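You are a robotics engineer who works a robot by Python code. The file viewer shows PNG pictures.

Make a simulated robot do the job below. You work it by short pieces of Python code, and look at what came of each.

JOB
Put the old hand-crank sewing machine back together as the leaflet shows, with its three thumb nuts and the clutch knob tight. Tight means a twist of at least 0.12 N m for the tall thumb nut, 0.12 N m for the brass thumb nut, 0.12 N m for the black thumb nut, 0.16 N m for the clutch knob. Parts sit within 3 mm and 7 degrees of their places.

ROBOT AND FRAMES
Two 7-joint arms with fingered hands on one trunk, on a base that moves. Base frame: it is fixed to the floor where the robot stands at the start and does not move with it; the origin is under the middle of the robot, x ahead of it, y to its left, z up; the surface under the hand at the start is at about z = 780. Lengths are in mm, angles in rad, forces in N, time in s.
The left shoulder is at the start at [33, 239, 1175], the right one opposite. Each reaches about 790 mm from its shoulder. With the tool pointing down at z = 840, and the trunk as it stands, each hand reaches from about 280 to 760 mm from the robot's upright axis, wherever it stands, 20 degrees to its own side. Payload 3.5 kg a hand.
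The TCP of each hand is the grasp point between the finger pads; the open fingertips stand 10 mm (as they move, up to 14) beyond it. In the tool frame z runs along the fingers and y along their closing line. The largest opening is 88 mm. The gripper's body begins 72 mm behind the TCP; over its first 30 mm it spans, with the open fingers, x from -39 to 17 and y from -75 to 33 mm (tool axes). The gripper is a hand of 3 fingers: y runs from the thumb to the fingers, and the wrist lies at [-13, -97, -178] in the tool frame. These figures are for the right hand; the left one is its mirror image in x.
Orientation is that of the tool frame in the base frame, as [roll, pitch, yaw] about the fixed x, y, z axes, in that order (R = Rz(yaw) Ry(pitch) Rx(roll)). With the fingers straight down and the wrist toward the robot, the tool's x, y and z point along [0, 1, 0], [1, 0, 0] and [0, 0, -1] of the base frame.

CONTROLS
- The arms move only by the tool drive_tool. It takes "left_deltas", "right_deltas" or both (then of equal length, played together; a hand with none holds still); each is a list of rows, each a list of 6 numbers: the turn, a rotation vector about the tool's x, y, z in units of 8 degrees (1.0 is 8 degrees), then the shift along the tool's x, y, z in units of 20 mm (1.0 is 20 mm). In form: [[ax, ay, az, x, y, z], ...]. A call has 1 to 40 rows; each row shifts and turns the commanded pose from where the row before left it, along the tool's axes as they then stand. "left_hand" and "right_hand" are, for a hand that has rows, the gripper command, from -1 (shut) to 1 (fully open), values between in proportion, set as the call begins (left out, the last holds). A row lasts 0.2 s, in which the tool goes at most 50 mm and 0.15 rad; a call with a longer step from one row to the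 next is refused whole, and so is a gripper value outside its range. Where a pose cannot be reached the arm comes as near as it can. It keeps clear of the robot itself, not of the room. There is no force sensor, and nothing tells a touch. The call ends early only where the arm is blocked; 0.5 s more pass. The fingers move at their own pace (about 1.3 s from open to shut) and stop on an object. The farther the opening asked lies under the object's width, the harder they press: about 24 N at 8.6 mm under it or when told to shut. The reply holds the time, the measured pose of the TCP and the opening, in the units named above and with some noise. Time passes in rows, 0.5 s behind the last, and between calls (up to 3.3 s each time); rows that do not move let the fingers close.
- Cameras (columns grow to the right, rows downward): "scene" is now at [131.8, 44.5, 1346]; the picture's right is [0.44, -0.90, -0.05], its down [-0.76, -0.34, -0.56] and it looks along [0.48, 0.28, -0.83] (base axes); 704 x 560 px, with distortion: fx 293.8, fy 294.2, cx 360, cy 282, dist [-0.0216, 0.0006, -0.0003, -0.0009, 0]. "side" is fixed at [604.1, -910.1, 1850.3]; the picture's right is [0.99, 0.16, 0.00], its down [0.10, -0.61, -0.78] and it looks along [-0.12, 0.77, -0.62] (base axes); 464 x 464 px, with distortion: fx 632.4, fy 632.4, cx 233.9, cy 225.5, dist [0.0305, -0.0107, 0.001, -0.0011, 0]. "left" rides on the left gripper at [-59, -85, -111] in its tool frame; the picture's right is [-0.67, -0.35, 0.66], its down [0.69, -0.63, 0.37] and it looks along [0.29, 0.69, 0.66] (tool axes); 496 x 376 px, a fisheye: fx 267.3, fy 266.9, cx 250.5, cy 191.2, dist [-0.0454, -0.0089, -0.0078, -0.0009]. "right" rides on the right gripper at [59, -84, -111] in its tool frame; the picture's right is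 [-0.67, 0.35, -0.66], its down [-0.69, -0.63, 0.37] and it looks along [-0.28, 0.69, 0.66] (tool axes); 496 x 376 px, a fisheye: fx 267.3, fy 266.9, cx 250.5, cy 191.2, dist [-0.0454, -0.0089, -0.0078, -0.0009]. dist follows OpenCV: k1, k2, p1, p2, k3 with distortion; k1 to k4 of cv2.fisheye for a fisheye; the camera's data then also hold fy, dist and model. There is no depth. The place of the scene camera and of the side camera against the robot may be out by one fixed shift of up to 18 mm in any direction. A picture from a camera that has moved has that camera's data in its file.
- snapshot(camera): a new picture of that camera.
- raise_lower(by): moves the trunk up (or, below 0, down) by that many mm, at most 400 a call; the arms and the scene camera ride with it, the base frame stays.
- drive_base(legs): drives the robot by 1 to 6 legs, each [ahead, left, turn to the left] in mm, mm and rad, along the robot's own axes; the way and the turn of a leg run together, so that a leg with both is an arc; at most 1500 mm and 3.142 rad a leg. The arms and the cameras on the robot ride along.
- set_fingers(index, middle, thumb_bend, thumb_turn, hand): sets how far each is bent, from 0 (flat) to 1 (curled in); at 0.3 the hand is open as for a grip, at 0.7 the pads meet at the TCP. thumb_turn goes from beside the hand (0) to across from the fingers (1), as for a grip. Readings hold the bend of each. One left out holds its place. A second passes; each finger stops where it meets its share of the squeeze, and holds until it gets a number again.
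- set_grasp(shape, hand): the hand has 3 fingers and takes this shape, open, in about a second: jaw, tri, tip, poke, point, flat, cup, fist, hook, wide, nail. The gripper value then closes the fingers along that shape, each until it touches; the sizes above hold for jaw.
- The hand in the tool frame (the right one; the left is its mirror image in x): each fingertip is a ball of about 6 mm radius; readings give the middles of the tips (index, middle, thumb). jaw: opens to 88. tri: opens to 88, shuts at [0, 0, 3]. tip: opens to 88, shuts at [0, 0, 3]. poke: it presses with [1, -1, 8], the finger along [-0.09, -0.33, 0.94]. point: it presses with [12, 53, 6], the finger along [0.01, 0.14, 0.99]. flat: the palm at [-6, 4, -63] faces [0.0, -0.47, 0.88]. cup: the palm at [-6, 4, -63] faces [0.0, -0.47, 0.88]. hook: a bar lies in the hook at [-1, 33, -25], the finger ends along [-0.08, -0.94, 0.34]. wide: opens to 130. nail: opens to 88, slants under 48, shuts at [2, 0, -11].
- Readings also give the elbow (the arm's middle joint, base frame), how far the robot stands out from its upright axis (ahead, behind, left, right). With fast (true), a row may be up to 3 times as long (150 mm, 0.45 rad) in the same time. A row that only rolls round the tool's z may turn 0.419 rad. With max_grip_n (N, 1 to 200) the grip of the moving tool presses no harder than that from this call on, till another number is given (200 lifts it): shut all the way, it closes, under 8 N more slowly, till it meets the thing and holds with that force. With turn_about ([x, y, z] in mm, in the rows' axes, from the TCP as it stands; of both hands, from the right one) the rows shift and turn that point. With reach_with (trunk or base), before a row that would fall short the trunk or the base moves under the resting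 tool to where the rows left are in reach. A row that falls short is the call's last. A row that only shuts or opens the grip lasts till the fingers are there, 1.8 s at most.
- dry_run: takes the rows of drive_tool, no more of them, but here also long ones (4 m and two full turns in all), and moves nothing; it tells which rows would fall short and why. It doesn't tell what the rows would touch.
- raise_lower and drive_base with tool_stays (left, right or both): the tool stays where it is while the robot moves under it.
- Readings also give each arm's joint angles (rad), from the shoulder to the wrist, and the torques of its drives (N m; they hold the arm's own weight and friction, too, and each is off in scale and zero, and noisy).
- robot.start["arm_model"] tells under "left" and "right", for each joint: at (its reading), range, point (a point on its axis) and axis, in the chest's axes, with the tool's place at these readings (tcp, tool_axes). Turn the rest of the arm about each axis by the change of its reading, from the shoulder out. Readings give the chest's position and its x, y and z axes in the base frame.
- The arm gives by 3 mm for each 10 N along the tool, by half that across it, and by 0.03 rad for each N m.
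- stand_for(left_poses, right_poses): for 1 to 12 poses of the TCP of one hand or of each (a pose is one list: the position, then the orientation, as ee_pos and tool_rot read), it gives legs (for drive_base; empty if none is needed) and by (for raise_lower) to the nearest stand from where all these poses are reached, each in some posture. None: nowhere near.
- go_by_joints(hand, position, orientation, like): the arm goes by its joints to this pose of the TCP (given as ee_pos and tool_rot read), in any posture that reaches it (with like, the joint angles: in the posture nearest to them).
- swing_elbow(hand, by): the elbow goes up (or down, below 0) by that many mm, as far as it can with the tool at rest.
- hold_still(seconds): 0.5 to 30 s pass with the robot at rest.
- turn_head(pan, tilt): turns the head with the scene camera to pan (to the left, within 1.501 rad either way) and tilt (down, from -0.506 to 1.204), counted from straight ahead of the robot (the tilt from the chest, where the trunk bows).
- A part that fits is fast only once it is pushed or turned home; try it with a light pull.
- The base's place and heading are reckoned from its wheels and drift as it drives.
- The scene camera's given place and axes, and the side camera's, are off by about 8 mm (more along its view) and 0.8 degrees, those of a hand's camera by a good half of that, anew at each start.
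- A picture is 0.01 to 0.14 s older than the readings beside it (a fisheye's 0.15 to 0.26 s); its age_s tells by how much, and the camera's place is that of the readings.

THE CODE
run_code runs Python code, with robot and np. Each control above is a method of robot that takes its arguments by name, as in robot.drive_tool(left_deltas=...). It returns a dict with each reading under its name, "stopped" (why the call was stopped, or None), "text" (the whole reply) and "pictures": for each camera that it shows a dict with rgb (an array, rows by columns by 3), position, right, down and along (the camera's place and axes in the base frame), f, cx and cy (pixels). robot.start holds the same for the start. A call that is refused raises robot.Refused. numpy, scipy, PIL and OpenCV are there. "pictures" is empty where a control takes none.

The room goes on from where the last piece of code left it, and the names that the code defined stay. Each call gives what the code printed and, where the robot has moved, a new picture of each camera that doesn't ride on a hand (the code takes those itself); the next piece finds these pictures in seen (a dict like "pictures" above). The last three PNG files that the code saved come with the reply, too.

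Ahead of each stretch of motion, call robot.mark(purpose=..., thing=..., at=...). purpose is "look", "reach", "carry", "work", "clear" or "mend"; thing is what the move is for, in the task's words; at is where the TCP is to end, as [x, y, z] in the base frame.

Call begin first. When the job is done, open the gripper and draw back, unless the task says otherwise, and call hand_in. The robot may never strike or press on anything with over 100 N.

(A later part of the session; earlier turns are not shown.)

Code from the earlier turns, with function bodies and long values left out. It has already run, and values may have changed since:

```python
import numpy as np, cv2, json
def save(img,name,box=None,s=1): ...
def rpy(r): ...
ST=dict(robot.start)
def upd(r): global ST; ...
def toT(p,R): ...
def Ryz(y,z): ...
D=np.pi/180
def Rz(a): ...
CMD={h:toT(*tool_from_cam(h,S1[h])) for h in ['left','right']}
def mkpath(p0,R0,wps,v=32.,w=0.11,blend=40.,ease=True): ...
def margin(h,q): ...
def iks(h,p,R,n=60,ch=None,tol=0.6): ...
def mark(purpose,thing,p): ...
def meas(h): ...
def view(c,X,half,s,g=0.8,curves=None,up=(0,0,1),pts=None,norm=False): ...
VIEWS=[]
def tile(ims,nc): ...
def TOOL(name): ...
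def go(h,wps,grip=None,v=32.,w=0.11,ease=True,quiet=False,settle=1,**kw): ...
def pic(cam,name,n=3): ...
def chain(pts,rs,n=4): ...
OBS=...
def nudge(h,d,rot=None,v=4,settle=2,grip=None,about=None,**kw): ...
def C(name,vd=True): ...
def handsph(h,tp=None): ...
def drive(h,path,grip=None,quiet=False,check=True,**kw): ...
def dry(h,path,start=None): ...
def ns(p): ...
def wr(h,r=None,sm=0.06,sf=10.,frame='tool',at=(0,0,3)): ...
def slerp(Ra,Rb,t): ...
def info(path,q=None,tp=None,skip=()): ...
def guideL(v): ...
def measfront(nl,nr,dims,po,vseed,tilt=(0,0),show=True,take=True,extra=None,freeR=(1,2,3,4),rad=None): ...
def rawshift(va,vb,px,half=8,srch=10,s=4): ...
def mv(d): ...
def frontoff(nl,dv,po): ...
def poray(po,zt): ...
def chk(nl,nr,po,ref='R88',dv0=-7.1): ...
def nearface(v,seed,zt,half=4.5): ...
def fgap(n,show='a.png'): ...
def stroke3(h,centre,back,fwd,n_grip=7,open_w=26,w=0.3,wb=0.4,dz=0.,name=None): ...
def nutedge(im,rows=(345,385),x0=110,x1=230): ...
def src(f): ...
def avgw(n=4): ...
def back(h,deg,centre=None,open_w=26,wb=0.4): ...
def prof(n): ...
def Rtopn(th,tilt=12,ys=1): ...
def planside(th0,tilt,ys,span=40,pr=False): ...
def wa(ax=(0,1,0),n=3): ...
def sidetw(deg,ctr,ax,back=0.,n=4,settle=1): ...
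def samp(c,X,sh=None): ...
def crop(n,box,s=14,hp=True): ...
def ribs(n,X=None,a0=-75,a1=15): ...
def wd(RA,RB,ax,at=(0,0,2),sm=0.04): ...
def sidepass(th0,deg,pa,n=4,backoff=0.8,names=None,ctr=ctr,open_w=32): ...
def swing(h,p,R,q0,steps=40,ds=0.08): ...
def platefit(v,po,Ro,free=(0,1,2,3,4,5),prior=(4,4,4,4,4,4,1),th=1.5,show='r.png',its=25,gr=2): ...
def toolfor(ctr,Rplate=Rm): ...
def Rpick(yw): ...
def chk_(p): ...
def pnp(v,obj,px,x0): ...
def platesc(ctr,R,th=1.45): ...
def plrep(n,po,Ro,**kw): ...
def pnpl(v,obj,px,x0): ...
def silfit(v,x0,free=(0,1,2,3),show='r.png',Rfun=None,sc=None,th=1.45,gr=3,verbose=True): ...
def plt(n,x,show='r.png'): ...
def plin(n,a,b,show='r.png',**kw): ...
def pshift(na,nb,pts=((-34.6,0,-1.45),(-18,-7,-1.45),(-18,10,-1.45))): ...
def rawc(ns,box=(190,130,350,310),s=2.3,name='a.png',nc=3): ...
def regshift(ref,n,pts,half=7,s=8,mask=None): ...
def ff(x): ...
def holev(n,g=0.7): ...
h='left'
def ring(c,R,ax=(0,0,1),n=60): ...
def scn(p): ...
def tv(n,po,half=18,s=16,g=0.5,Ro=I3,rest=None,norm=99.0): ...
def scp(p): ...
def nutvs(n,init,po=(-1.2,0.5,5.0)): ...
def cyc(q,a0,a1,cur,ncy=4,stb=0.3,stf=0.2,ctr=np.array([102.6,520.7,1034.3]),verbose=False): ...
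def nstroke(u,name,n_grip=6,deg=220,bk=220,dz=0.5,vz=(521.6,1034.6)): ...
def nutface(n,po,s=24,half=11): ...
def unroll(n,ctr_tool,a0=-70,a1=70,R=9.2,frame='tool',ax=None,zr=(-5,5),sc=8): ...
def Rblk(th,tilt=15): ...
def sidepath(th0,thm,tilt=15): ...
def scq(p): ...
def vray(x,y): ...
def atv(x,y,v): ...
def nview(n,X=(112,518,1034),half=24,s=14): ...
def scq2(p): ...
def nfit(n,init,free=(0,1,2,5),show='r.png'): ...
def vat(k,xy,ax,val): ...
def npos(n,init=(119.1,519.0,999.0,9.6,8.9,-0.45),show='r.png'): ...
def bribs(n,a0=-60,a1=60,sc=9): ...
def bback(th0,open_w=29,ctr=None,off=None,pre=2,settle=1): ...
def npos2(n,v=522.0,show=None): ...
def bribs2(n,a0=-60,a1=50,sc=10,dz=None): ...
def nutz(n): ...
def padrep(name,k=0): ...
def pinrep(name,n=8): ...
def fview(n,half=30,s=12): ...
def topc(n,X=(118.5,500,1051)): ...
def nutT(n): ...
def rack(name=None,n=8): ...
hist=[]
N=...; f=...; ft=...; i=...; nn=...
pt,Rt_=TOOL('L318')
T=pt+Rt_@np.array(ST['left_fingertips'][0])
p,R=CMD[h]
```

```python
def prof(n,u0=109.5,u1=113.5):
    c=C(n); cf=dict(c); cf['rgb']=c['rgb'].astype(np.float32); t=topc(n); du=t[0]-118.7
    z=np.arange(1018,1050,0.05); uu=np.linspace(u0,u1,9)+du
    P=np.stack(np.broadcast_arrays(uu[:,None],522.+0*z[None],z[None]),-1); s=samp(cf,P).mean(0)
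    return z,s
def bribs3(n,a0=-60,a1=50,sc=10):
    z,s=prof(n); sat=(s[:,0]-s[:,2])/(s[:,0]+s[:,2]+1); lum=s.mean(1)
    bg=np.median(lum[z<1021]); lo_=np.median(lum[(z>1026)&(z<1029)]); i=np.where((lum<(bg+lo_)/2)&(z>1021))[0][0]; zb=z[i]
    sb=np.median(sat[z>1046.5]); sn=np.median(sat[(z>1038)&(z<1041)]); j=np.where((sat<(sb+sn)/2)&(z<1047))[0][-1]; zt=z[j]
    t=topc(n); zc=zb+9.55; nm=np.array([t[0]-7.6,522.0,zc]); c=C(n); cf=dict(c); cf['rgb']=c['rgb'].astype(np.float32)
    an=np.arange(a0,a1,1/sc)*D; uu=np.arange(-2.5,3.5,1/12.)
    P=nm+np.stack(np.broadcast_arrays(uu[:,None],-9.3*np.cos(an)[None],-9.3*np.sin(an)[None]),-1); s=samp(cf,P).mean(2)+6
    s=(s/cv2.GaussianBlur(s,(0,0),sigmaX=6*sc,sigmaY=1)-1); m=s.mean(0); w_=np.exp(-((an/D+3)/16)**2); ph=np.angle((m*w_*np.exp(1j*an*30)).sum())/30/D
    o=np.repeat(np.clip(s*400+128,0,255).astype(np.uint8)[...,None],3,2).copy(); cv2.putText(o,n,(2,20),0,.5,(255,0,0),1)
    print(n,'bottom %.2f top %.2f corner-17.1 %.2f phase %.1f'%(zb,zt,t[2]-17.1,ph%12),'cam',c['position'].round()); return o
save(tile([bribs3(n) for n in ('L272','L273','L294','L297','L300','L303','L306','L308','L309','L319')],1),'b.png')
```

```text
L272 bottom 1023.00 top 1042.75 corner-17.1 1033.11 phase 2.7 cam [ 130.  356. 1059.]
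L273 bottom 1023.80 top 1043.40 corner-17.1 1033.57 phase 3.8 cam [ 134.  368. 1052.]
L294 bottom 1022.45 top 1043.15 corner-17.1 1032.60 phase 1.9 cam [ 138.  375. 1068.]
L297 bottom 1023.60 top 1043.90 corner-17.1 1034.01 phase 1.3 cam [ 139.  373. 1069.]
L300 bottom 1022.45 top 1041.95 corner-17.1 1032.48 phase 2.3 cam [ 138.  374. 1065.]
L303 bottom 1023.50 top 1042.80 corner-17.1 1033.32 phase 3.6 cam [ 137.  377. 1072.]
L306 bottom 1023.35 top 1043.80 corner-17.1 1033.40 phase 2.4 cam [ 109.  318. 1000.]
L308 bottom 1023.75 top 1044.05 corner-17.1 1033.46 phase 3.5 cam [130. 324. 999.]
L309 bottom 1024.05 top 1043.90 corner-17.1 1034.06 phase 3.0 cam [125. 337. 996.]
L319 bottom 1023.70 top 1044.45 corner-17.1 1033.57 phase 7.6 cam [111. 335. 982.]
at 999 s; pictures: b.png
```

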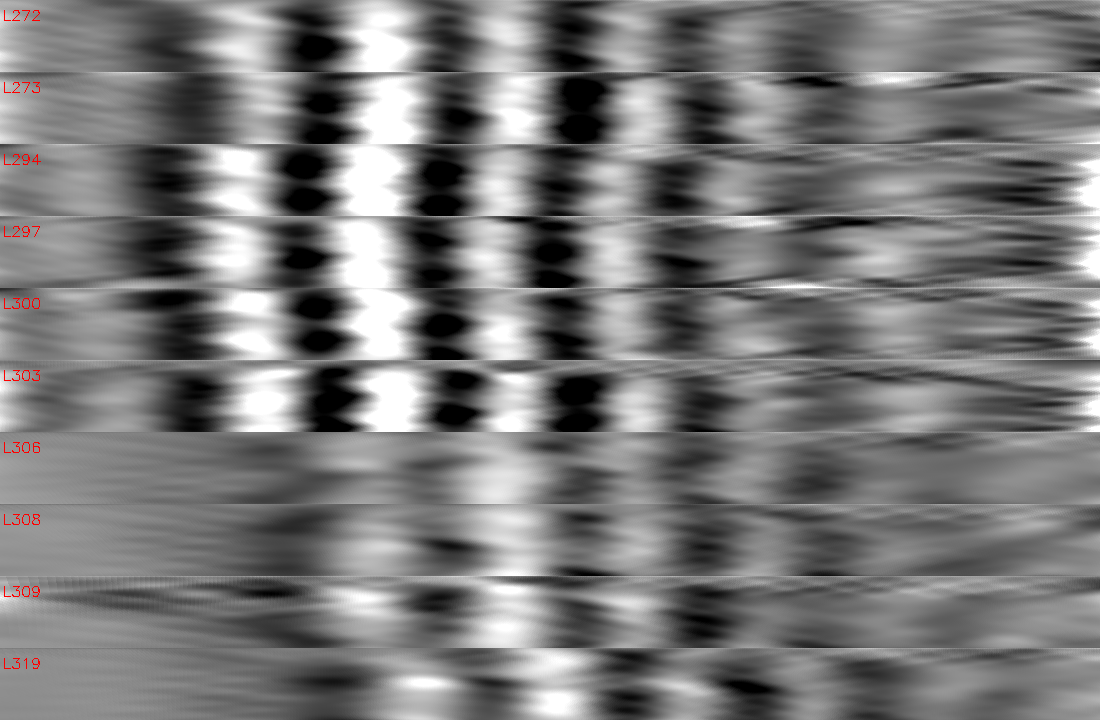

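```python
def edge_top(n):
    im=view(n,[118.5,500,1051],9,20,g=1.0).astype(float); k=len(VIEWS)-1; l=im.min(2)
    thr=0.55*l.max(); ys,xs=np.where(l[:, :]>thr); 
    cols=(l>thr).sum(0); x0=np.argmax(cv2.blur(cols.astype(np.float32)[None],(31,1))[0]); col=l[:,max(0,x0-10):x0+10].mean(1); y=np.where(col>0.55*col.max())[0][0]
    return vat(k,(x0,y),1,500.3)
for n in ['L309','L310_2','L310_3','L311_0','L311_1','L311_2','L312_0','L312_1','L312_2','L312_3','L313','L314','L315_0','L315_1','L316_0','L316_1','L316_2','L317_0','L319']:
    c=C(n); st=c['st']; pm,Rm_=toT(np.array(st['left_ee_pos']),rpy(st['left_tool_rot'])); pt,Rt_=TOOL(n); T=np.array(st['left_fingertips'][0]); X=((pm+Rm_@T)+(pt+Rt_@T))/2
    at=T+Rm_.T@np.array([0,3.,-4]); F=wr(h,r=st,sm=0.03,sf=60,at=at,frame='table')[0]; d=X-[111,522,1034.0]; e=edge_top(n)
    print(n,'tip-nut',d.round(1),'dist %.1f ang %.0f'%(np.hypot(d[1],d[2]),np.arctan2(-d[1],d[2])/D),'|F| %.1f ang %.0f'%(np.hypot(F[1],F[2]),np.arctan2(-F[1],F[2])/D),'corner',e.round(1),'cam',c['position'].round(),'chest',st['chest position'])
```

```text
L309 tip-nut [-2.5  0.5 20.9] dist 20.9 ang -1 |F| 0.7 ang -56 corner [ 109.4  500.3 1054.8] cam [125. 337. 996.] chest [58.8, -83.7, 1179.0]
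L310_2 tip-nut [ 0.4  0.7 12.9] dist 12.9 ang -3 |F| 6.7 ang 3 corner [ 112.7  500.3 1050.6] cam [128. 338. 986.] chest [57.9, -84.6, 1179.7]
L310_3 tip-nut [ 2.1 -0.8 12.7] dist 12.7 ang 4 |F| 10.2 ang 8 corner [ 113.6  500.3 1048.1] cam [129. 337. 981.] chest [57.4, -85.1, 1179.7]
L311_0 tip-nut [ 1.3 -0.8 12.6] dist 12.6 ang 4 |F| 12.1 ang 2 corner [ 120.5  500.3 1051.3] cam [129. 338. 977.] chest [57.6, -85.2, 1179.5]
L311_1 tip-nut [ 0.3 -0.7 11.2] dist 11.2 ang 4 |F| 12.8 ang 14 corner [ 111.9  500.3 1045. ] cam [128. 340. 973.] chest [57.4, -85.3, 1179.5]
L311_2 tip-nut [ 0.9 -1.1 12.9] dist 13.0 ang 5 |F| 13.6 ang 11 corner [ 112.4  500.3 1044.9] cam [130. 341. 968.] chest [57.2, -85.3, 1179.5]
L312_0 tip-nut [ 0.9  0.1 10.6] dist 10.6 ang -1 |F| 13.7 ang 3 corner [ 119.3  500.3 1050. ] cam [130. 343. 964.] chest [57.5, -85.3, 1179.5]
L312_1 tip-nut [ 0.7 -4.4 12.1] dist 12.9 ang 20 |F| 12.9 ang 3 corner [ 119.7  500.3 1050.1] cam [131. 343. 958.] chest [57.6, -85.4, 1179.5]
L312_2 tip-nut [-0.2 -7.6 11.4] dist 13.7 ang 34 |F| 13.7 ang 6 corner [ 127.6  500.3 1056. ] cam [130. 343. 953.] chest [57.3, -85.7, 1179.5]
L312_3 tip-nut [-0.  -9.4 10.4] dist 14.0 ang 42 |F| 13.0 ang 31 corner [ 119.6  500.3 1052.7] cam [131. 341. 948.] chest [56.7, -85.8, 1179.8]
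L313 tip-nut [ 0.3 -6.9  9.5] dist 11.7 ang 36 |F| 14.8 ang 54 corner [ 119.4  500.3 1051.5] cam [130. 347. 948.] chest [54.9, -85.5, 1179.3]
L314 tip-nut [ 0.6 -7.  10.9] dist 12.9 ang 33 |F| 16.3 ang 56 corner [ 118.3  500.3 1051.6] cam [130. 348. 945.] chest [54.2, -86.0, 1178.9]
L315_0 tip-nut [-0.5 -6.6 10.3] dist 12.3 ang 33 |F| 20.3 ang 63 corner [ 119.2  500.3 1049.2] cam [130. 351. 939.] chest [53.2, -85.6, 1179.3]
L315_1 tip-nut [-0.4 -6.7 11.1] dist 13.0 ang 31 |F| 22.7 ang 53 corner [ 118.4  500.3 1052.1] cam [130. 354. 939.] chest [52.0, -87.9, 1180.1]
L316_0 tip-nut [ 0.1 -6.8  9.8] dist 12.0 ang 35 |F| 28.6 ang 48 corner [ 119.2  500.3 1050.9] cam [131. 354. 934.] chest [51.7, -88.0, 1179.6]
L316_1 tip-nut [-1.  -7.9  8.6] dist 11.6 ang 42 |F| 33.5 ang 44 corner [ 118.2  500.3 1051.8] cam [131. 354. 932.] chest [51.9, -88.3, 1180.5]
L316_2 tip-nut [ 0.2 -8.8  7.1] dist 11.3 ang 51 |F| 39.8 ang 42 corner [ 118.7  500.3 1051.6] cam [131. 355. 927.] chest [47.1, -89.1, 1180.4]
L317_0 tip-nut [ -0.1 -11.    4.2] dist 11.8 ang 69 |F| 40.4 ang 42 corner [ 119.4  500.3 1051.7] cam [132. 354. 923.] chest [47.2, -89.4, 1180.4]
L319 tip-nut [-15.7  -1.3   5.8] dist 6.0 ang 13 |F| 0.1 ang 45 corner [ 127.6  500.3 1056. ] cam [111. 335. 982.] chest [60.0, -83.9, 1180.3]
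at 999 s; pictures: none, as the robot has not moved
```

```python
FT=np.array([0,0.79,0.613]); NT=np.array([0,-0.613,0.79]); MCM=np.array([12,15,-71.])
def Rrack(f,n):
    f=np.array(f,float); n=np.array(n,float); f/=np.linalg.norm(f); n-=f*(n@f); n/=np.linalg.norm(n)
    return Ryz(0.79*f-0.613*n,0.613*f+0.79*n)
_handsph0=handsph
FLAT=[[-9.7,80.5,-20.5],[13,82,-19.5],[0,-21,2.3]]
def handsph(h,tp=None):
    t=np.array(ST[h+'_fingertips'] if tp is None else tp,float)
    if t[0][1]<70 and t[1][1]<70: return _handsph0(h,tp)
    t2=t.copy(); t2[0]=[-6,20,3]; t2[1]=[7,20,3]; S,L=_handsph0(h,t2); keep=[i for i,l in enumerate(L) if l not in('index','middle')]; S=[S[i] for i in keep]; L=[L[i] for i in keep]
    for i,xm,l in((0,-8,'index'),(1,12,'middle')):
        o=chain([[xm,15,-71],t[i]],[9,6],14); S+=list(o); L+=[l]*len(o)
    return np.array(S),L
print(OBS['topstud'](np.array([[144.4,530.5,1089],[144.4-15,530.5,1089]])))
RT=Rrack([0,1,0],[1,0,0]); TN=np.array([144.4,530.5,1089.])
pT=TN+[-16.5,-28,0]-RT@MCM; print(pT)
p,R=CMD[h]
wps=[(p+[-22,-12,50],slerp(R,RT,0.35)),(pT+[-75,-25,0],slerp(R,RT,0.9)),(pT+[-14,0,0],RT,12)]
path=mkpath(p,R,wps,v=22,w=0.11)
qe=info(path,tp=FLAT); print(dry(h,path))
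q2=info([(pT+[t,s,0],RT) for t,s in((0,0),(20,0),(20,20))],q=qe)
RB=Rrack([1,0,0],[0,0,-1]); BN=np.array([196.7,469.4,1023.6]); pB=BN+[-28,0,18]-RB@MCM; print(pB)
for q_,pts in iks(h,pB,RB,n=40,tol=0.5)[:6]: print(q_.round(2),'mg %.2f'%margin(h,q_).min(),pts[3].round(),pts[5].round())
```

```text
[-0.663 13.231]
[ 193.189  534.175 1101.   ]
20 ok True [ 1.29  0.5  -1.32  2.    2.27  1.77 -0.55] mg 0.15 (row 5, q4) min|q6| 1.77 elb [-189.  368. 1097.]
clear: [('pinhi', (12.6, 'index', 0)), ('head', (14.5, 'thumb', 10)), ('topstud', (20.7, 'middle', 19)), ('arm', (45.4, 'thumb', 19))] | IK fail [] q end [ 1.294  0.503 -1.32   2.001  2.265  1.768 -0.55 ] mg 0.15
every row is in reach
3 ok True [ 1.33  0.4  -1.31  1.84  2.31  1.7  -0.52] mg 0.55 (row 0, q4) min|q6| 1.70 elb [-155.  372. 1097.]
[200.375 457.4   976.311]
[ 1.2   0.67 -1.22  1.68 -0.96  0.44  1.92] mg 0.83 [-244.  349. 1091.] [  15.  470. 1057.]
[ 0.74  0.26 -0.52  1.66 -1.99  1.19  2.01] mg 0.66 [-173.  277.  956.] [  15.  470. 1057.]
[ 1.7   0.68 -1.89  1.68 -2.07 -0.48 -2.45] mg 0.56 [-205.  379. 1218.] [  15.  470. 1057.]
[ 1.15  0.65 -1.16  1.68  2.31 -0.48 -0.92] mg 0.55 [-243.  345. 1080.] [  15.  470. 1057.]
[ 1.86  0.6  -2.12  1.68  1.09  0.68  0.22] mg 0.44 [-172.  380. 1256.] [  15.  470. 1057.]
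[ 0.6  -0.28 -0.01  1.65 -2.75  1.9   1.53] mg 0.12 [-37. 217. 932.] [  15.  470. 1058.]
at 999 s; pictures: scene, side
```

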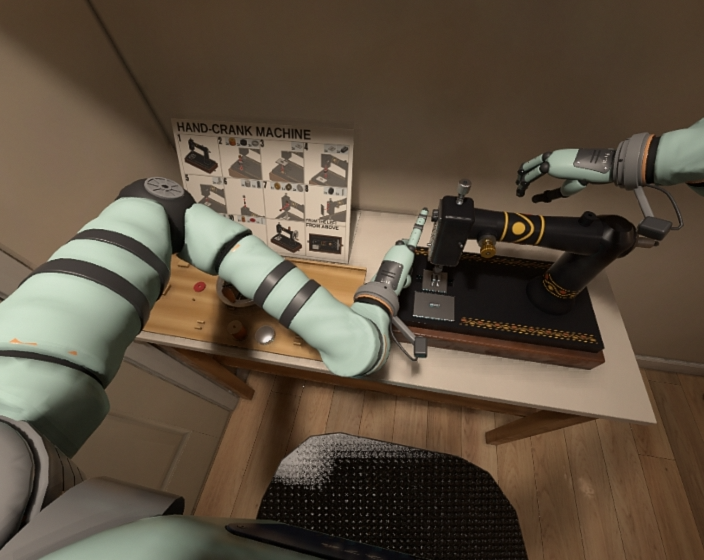

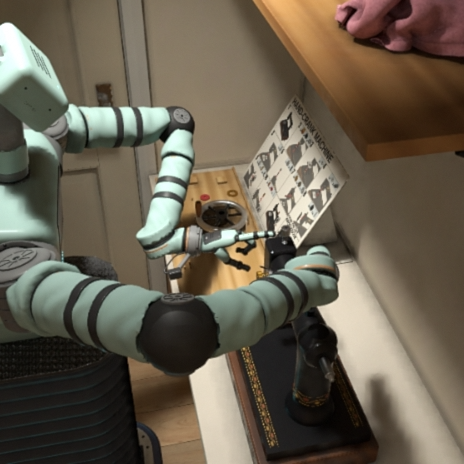

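```python
mark('reach','tall thumb nut',pT)
upd(robot.set_fingers(middle=0.0,hand='left'))
drive(h,path+[path[-1]]); print(ST['left_fingertips'],ST['left_bend'],wr(h,sm=0.1,frame='table')[0])
pic('left','L320',10); pic('scene','S44',8); pic('side','D2',6)
def fing(n):
    c=C(n); st=c['st']; pm,Rm_=(TOOL(n) if c['cam']=='left' else toT(np.array(st['left_ee_pos']),rpy(st['left_tool_rot']))); T=np.array(st['left_fingertips'])
    return [pm+(MCM+np.outer(np.linspace(0,1,30),T[1]-MCM))@Rm_.T]
save(tile([view('L320',[130,525,1089],45,8,curves=fing('L320')+[ring(TN+[0,0,7],9),ring(TN-[0,0,7],9)],norm=98),view('S44',[125,525,1089],45,8,curves=fing('S44')+[ring(TN+[0,0,7],9),ring(TN-[0,0,7],9)])],2),'a.png')
```

```text
left t 1004.8 pos [ 181.12   533.777 1099.5  ] err [ 1.93  -0.398 -1.5  ] rot err deg [ 0.138  0.302 -0.006] w 89.7 q [1.288, 0.492, -1.302, 2.0, 2.264, 1.77, -0.579] elb [-189.  365. 1092.] chest z 1178.7
[[-9.7, 80.9, -20.2], [9.6, 89.6, -17.1], [-0.2, -20.8, 2.3]] [0.0, 0.01, 0.61, 1.0] [0.7 1.  0.2]
at 1005 s; pictures: scene, side, a.png
```

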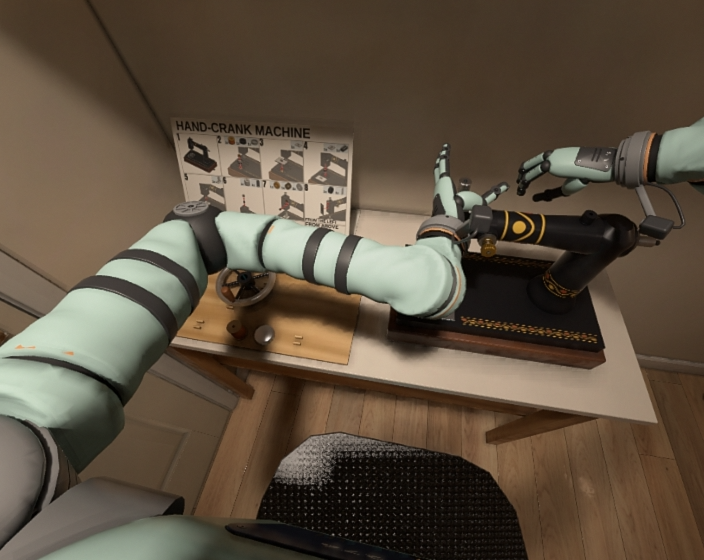

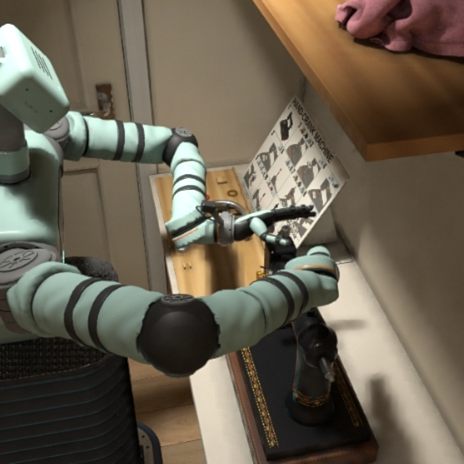

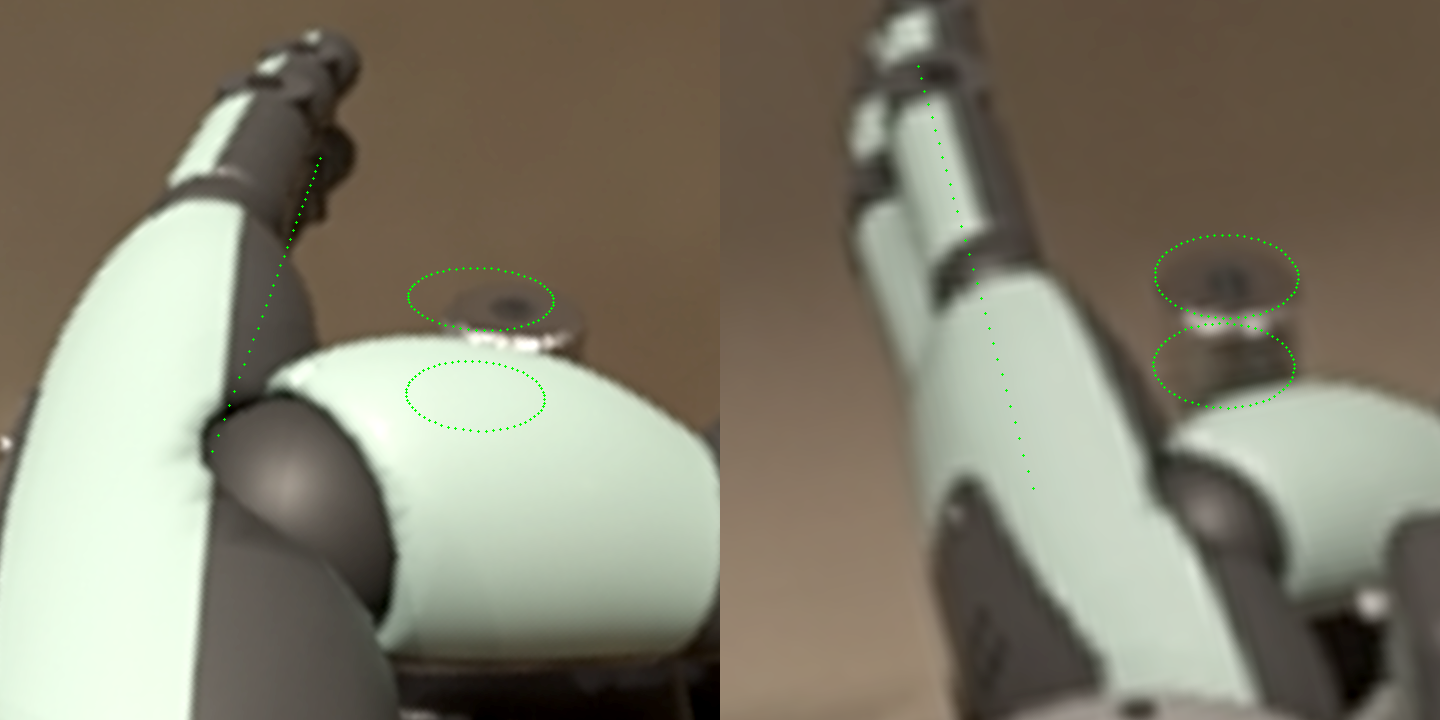

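```python
def marks(n,idx=0):
    c=C(n); st=c['st']; pm,Rm_=(TOOL(n) if c['cam']=='left' else toT(np.array(st['left_ee_pos']),rpy(st['left_tool_rot']))); T=np.array(st['left_fingertips'][idx])
    return pm+(T-np.outer([0,20,40,60,80,100],[0,0.79,0.613]))@Rm_.T
ims=[view('S44',[115,535,1105],62,6,pts=marks('S44')),view('D2',[115,535,1100],62,6,pts=np.vstack([marks('D2'),marks('D2',1),TN+[0,0,7]])),view('S40',[90,470,1045],62,6,pts=marks('S40')),view('L319',[80,480,1030],50,7.4,pts=marks('L319'))]
save(tile(ims,2),'a.png')
```

```text
at 1005 s; pictures: a.png
```

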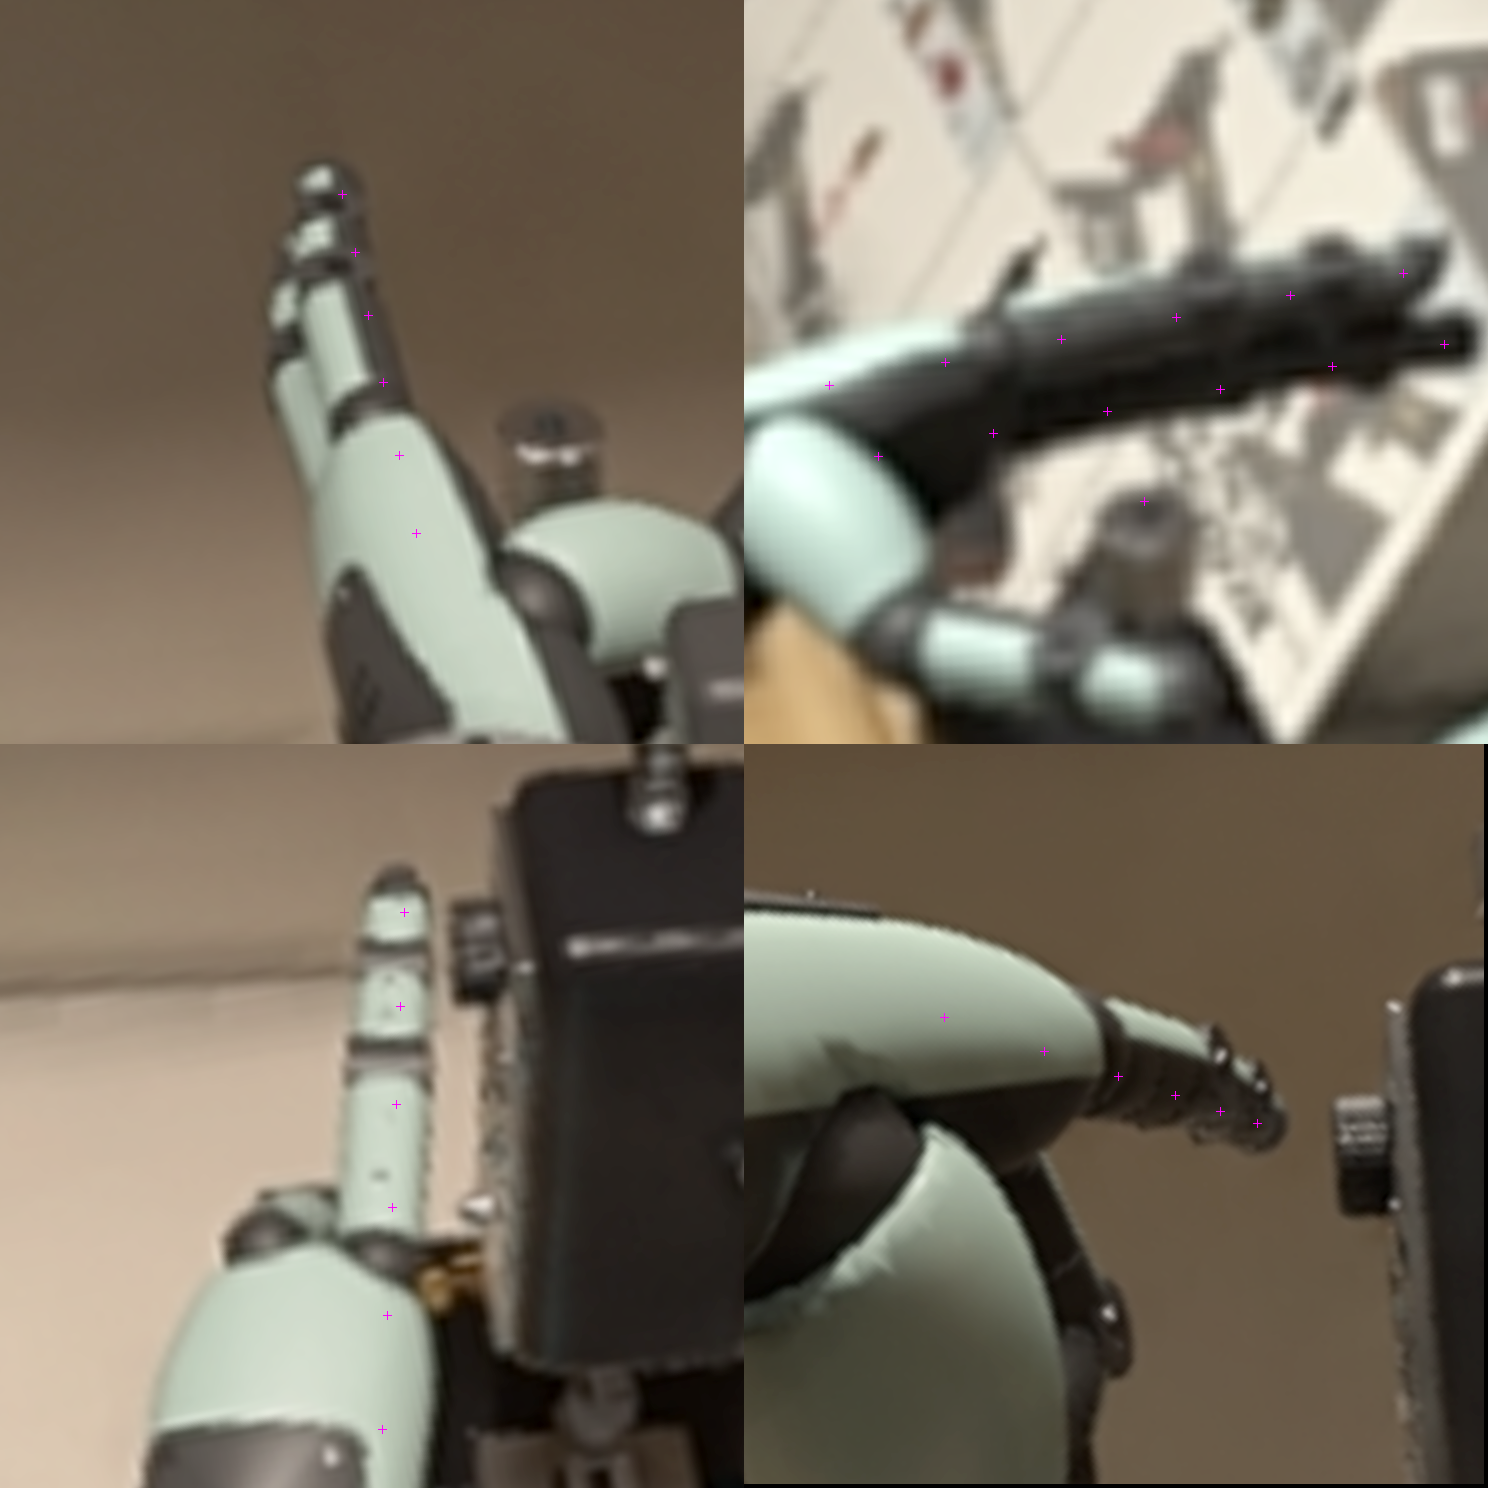

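```python
TM=np.array([9.6,89.6,-17.1])
def rack2(nut,ax,tag=''):
    """middle finger as a rack on the nut with centre nut and axis ax (tightening direction)"""
    p_,R_=meas(h); T=np.array(ST['left_fingertips'][1]); M=TM-80*FT; ft_=(T-M)/np.linalg.norm(T-M); ax=np.array(ax,float)
    f=R_@ft_; f-=ax*(f@ax); f/=np.linalg.norm(f); nn=np.cross(ax,f); Mw=p_+R_@M; d=np.array(nut)-Mw
    if nn@d<0: nn=-nn
    at=M+ft_*(d@f)+R_.T@nn*6; F=wr(h,sm=0.05,sf=60,at=at,frame='table')[0]; N=-F@nn; ft=-F@f
    print(tag,'tip',T,'lever %.1f dist %.1f ax %.1f'%(d@f,d@nn,d@ax),'F',F,'N %.1f ft %.1f'%(N,ft),'err',(p_-CMD[h][0]).round(1)); return N,ft,f,nn,d@f
mark('work','tall thumb nut',CMD[h][0]+[35,0,0])
p,R=CMD[h]
go(h,[(p+[8,-9.5,0.5],R,6),(p+[15,-9.5,0.5],R,4)],ease=False,settle=0,quiet=True); N,ft,f,nn,lv=rack2(TN,(0,0,-1))
for i in range(4):
    nudge(h,nn*4,v=4,settle=0,quiet=True); N,ft,f,nn,lv=rack2(TN,(0,0,-1),str(i))
    if N>17: break
pic('scene','S45',8); pic('side','D3',6); pic('left','L321',6)
save(tile([view('S44',[135,525,1080],45,7),view('S45',[135,525,1080],45,7),view('D3',[135,530,1090],45,7),view('L321',[135,525,1089],45,7)],2),'a.png')
```

```text
tip [  9.6  89.6 -17.1] lever 24.0 dist 18.0 ax 2.7 F [-1.2 -1.8  0.1] N 1.2 ft 1.8 err [ 0.7  1.5 -0.5]
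0 tip [  9.6  89.6 -17.1] lever 23.3 dist 15.3 ax 3.0 F [0.2 0.2 0.4] N -0.2 ft -0.2 err [-0.6  2.2 -0.2]
1 tip [  9.6  89.6 -17.1] lever 23.5 dist 11.8 ax 2.6 F [-1.9 -0.4  0.5] N 1.9 ft 0.4 err [-1.1  2.  -0.8]
2 tip [  8.4  90.1 -15. ] lever 24.1 dist 13.2 ax 3.3 F [-10.4   2.4   0. ] N 10.4 ft -2.3 err [-6.9  1.8  0. ]
3 tip [  9.2  97.3 -27.7] lever 22.6 dist 13.0 ax 2.1 F [-9.   0.6  1.2] N 8.8 ft -2.1 err [-6.5  1.3 -1.2]
at 1009 s; pictures: scene, side, a.png
```

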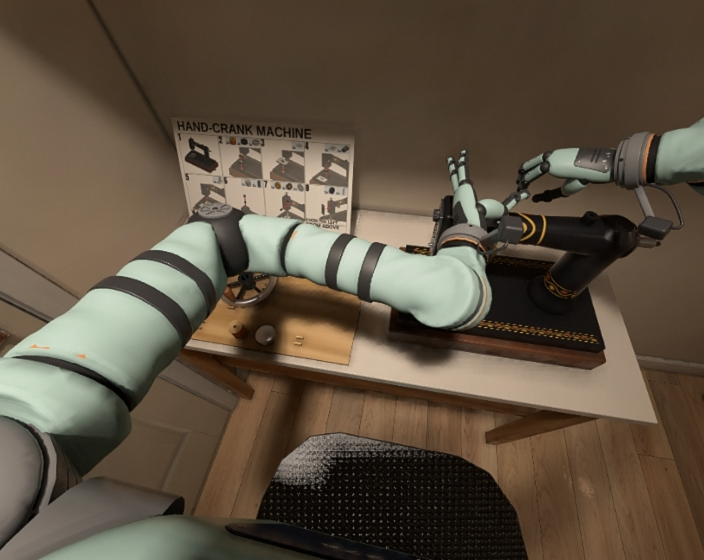

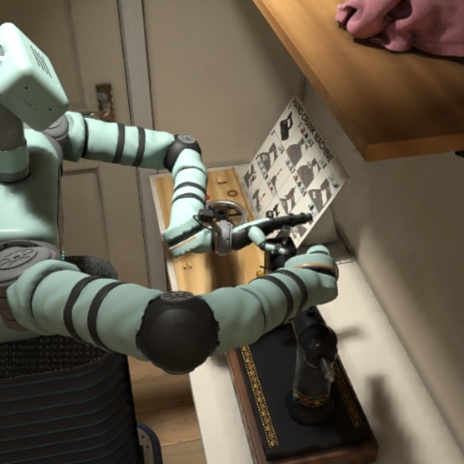

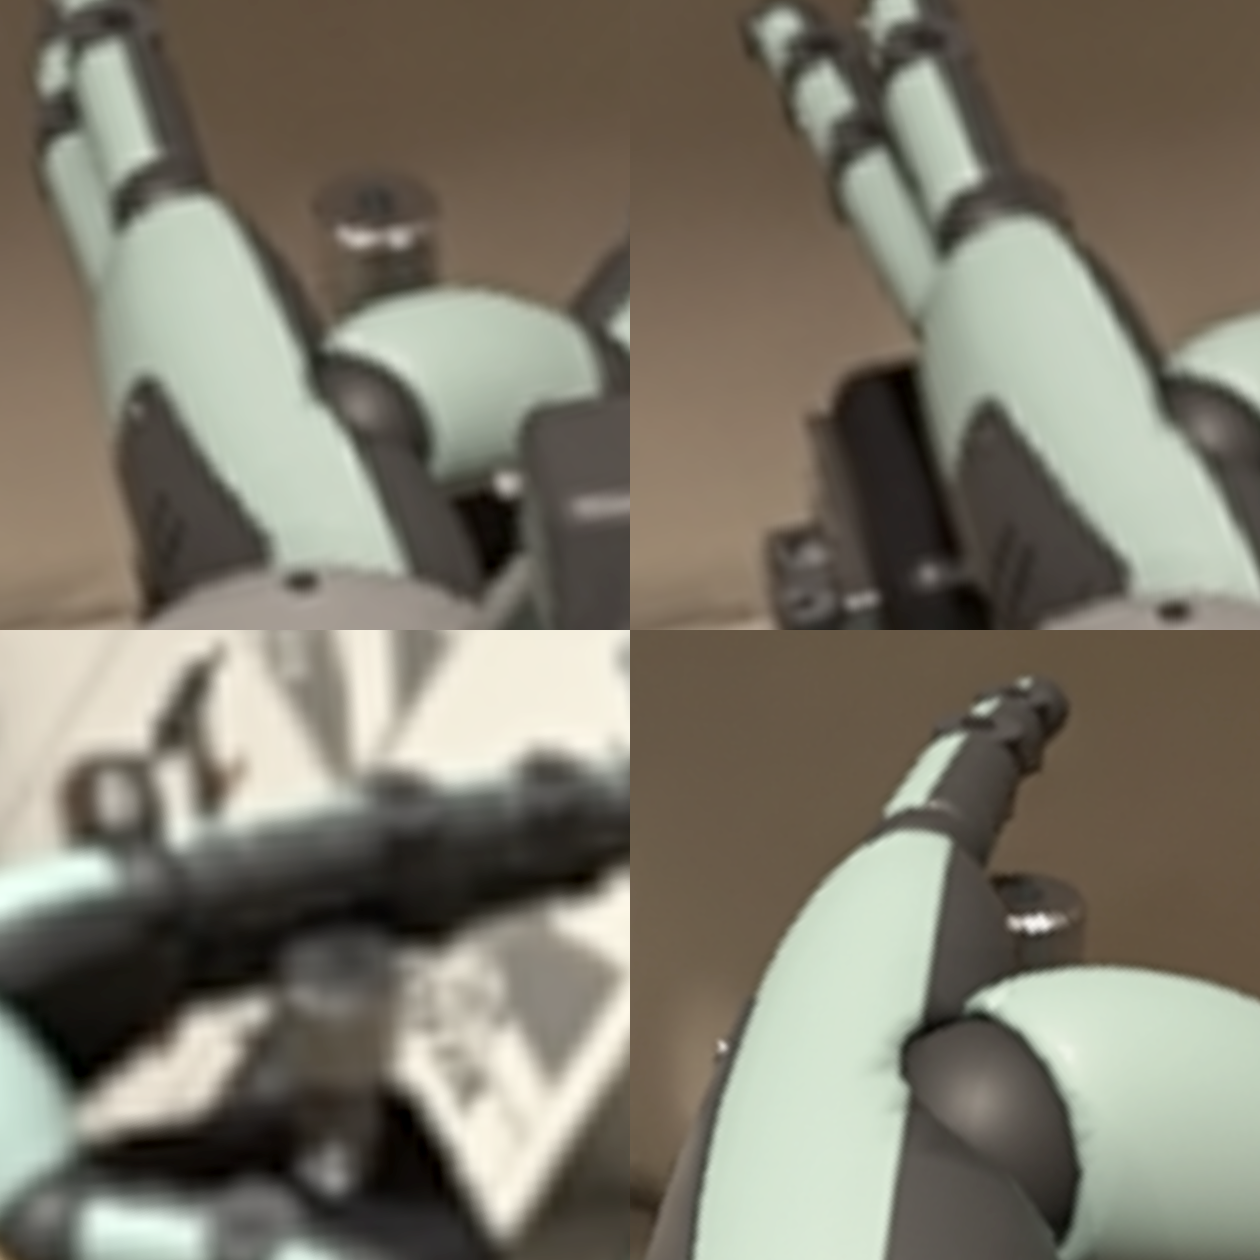

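```python
p,R=CMD[h]; pa=[]; 
for a in (0,-12,-24,-36):
    Q=Rz(a*D); pa.append((TN+Q@(p-TN)+np.array([1,0,0])*(-a/36*11),Q@R))
info(pa,tp=ST['left_fingertips'],skip=('topstud',))
for i in range(2):
    nudge(h,[0,0,0],rot=(0,0,-16),about=TN+[1.5,0,0],v=6,settle=0,quiet=True) if False else None
    p,R=CMD[h]; Q=Rz(-16*D); c0=TN+[2,0,0]
    go(h,[(c0+Q@(p-c0)+nn*5.0,Q@R)],v=5,w=0.08,ease=False,settle=0,quiet=True); N,ft,f,nn,lv=rack2(TN,(0,0,-1),str(i)); print('   f',f.round(2))
    if N>20: break
pic('scene','S46',8); pic('side','D4',6); pic('left','L322',6)
save(tile([view('S46',[135,525,1080],45,7),view('D4',[135,530,1090],45,7),view('L322',[135,525,1089],45,7)],3),'a.png')
```

```text
4 ok True [ 1.25  0.72 -1.28  2.03  2.6   0.76 -0.14] mg 0.27 (row 3, q5) min|q6| 0.76 elb [-254.  350. 1108.]
clear: [('head', (15.7, 'palm', 3)), ('arm', (36.9, 'middle', 3)), ('pinhi', (44.6, 'palm', 3)), ('guide', (48.7, 'palm', 0))] | IK fail [] q end [ 1.246  0.717 -1.277  2.03   2.597  0.76  -0.138] mg 0.27
0 tip [  9.3  92.7 -22. ] lever 25.1 dist 11.8 ax 2.6 F [-18.5   3.1   1. ] N 18.8 ft 0.4 err [-11.7   1.6  -0.4]
   f [0.18 0.98 0.  ]
1 tip [ 12.9  94.1 -21.5] lever 24.2 dist 10.2 ax 2.7 F [-25.6   7.3   3.3] N 26.2 ft 4.6 err [-13.5   5.5  -0.7]
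   f [0.43 0.9  0.  ]
at 1011 s; pictures: scene, side, a.png
```

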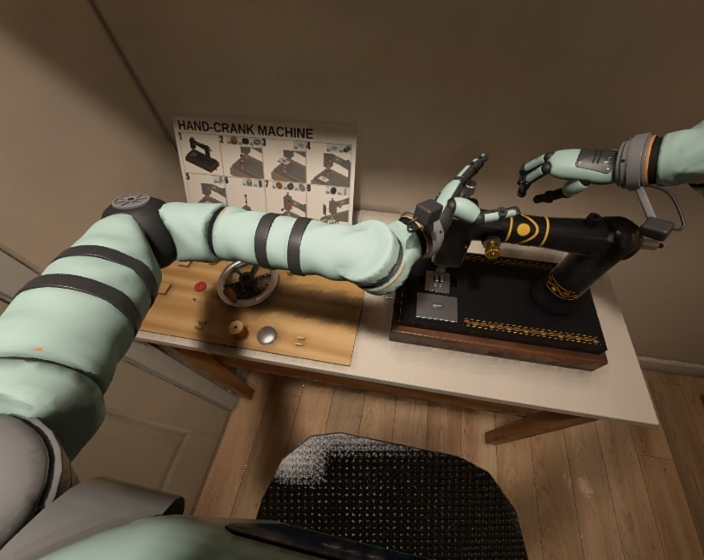

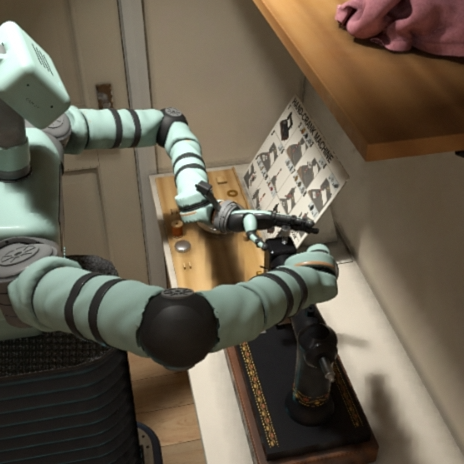

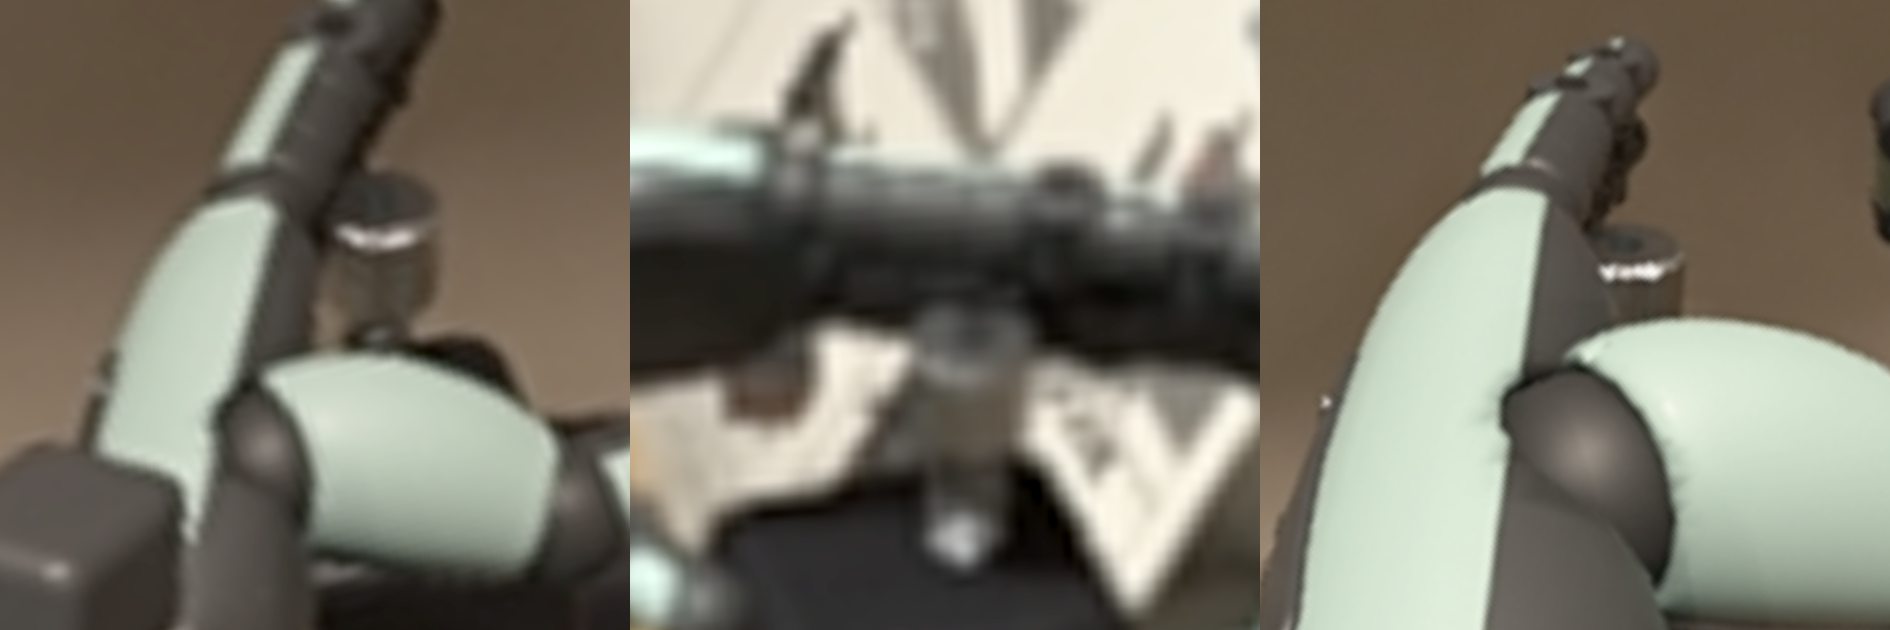

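```python
for i in range(3):
    nudge(h,nn*3.5+[0,0,-0.6],v=4,settle=0,quiet=True); N,ft,f,nn,lv=rack2(TN,(0,0,-1),'press%d'%i)
    if N>36 or N<15: break
if N>28:
    for i in range(5):
        nudge(h,f*2.2+nn*(1.0 if N<41 else 0),v=3,settle=0,quiet=True); N0=N; N,ft,f,nn,lv=rack2(TN,(0,0,-1),'drag%d'%i); print('    T %.3f ratio %.2f'%(ft*0.0087,ft/N))
        if ft>19.5 or N<N0-6 or lv<14: break
pic('scene','S47',8); pic('side','D5',6); pic('left','L323',6)
save(tile([view('S47',[135,525,1080],45,7),view('D5',[135,530,1090],45,7),view('L323',[135,525,1089],45,7)],3),'a.png')
```

```text
press0 tip [  3.4  89.9 -18.1] lever 25.6 dist 7.5 ax -0.0 F [-26.4   7.5   0.5] N 26.7 ft 6.5 err [-16.1   5.8  -2.3]
press1 tip [ 11.3  95.2 -25.5] lever 22.8 dist 11.8 ax 2.4 F [-31.2  13.    3.7] N 33.8 ft 0.2 err [-19.6   9.7  -0.3]
press2 tip [  9.9  89.5 -18. ] lever 24.3 dist 6.8 ax 0.9 F [-38.6  13.9   5.8] N 40.4 ft 6.9 err [-21.   10.   -0.7]
drag0 tip [  3.7  95.8 -26.5] lever 23.6 dist 9.7 ax 0.9 F [-38.4  11.6  -0.2] N 40.0 ft 3.4 err [-22.6   8.3  -1. ]
    T 0.030 ratio 0.09
drag1 tip [ 15.2  94.2 -23.6] lever 22.6 dist 8.5 ax 3.0 F [-38.3  11.4   7.5] N 39.6 ft 5.0 err [-23.5   7.9   0.9]
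    T 0.043 ratio 0.13
drag2 tip [ -0.6  96.9 -28.9] lever 22.1 dist 10.9 ax 0.2 F [-42.4   4.4  -1.3] N 41.5 ft 9.7 err [-25.9   6.9  -1.2]
    T 0.084 ratio 0.23
drag3 tip [ 18.   90.8 -20.9] lever 22.2 dist 8.3 ax 3.3 F [-43.3   4.5   8.1] N 40.8 ft 15.1 err [-26.2   5.9   1. ]
    T 0.131 ratio 0.37
drag4 tip [  2.1  96.8 -27.7] lever 18.7 dist 11.4 ax -0.0 F [-45.8   6.9   0.3] N 45.5 ft 8.9 err [-27.9   7.2  -1.2]
    T 0.077 ratio 0.19
at 1017 s; pictures: scene, side, a.png
```

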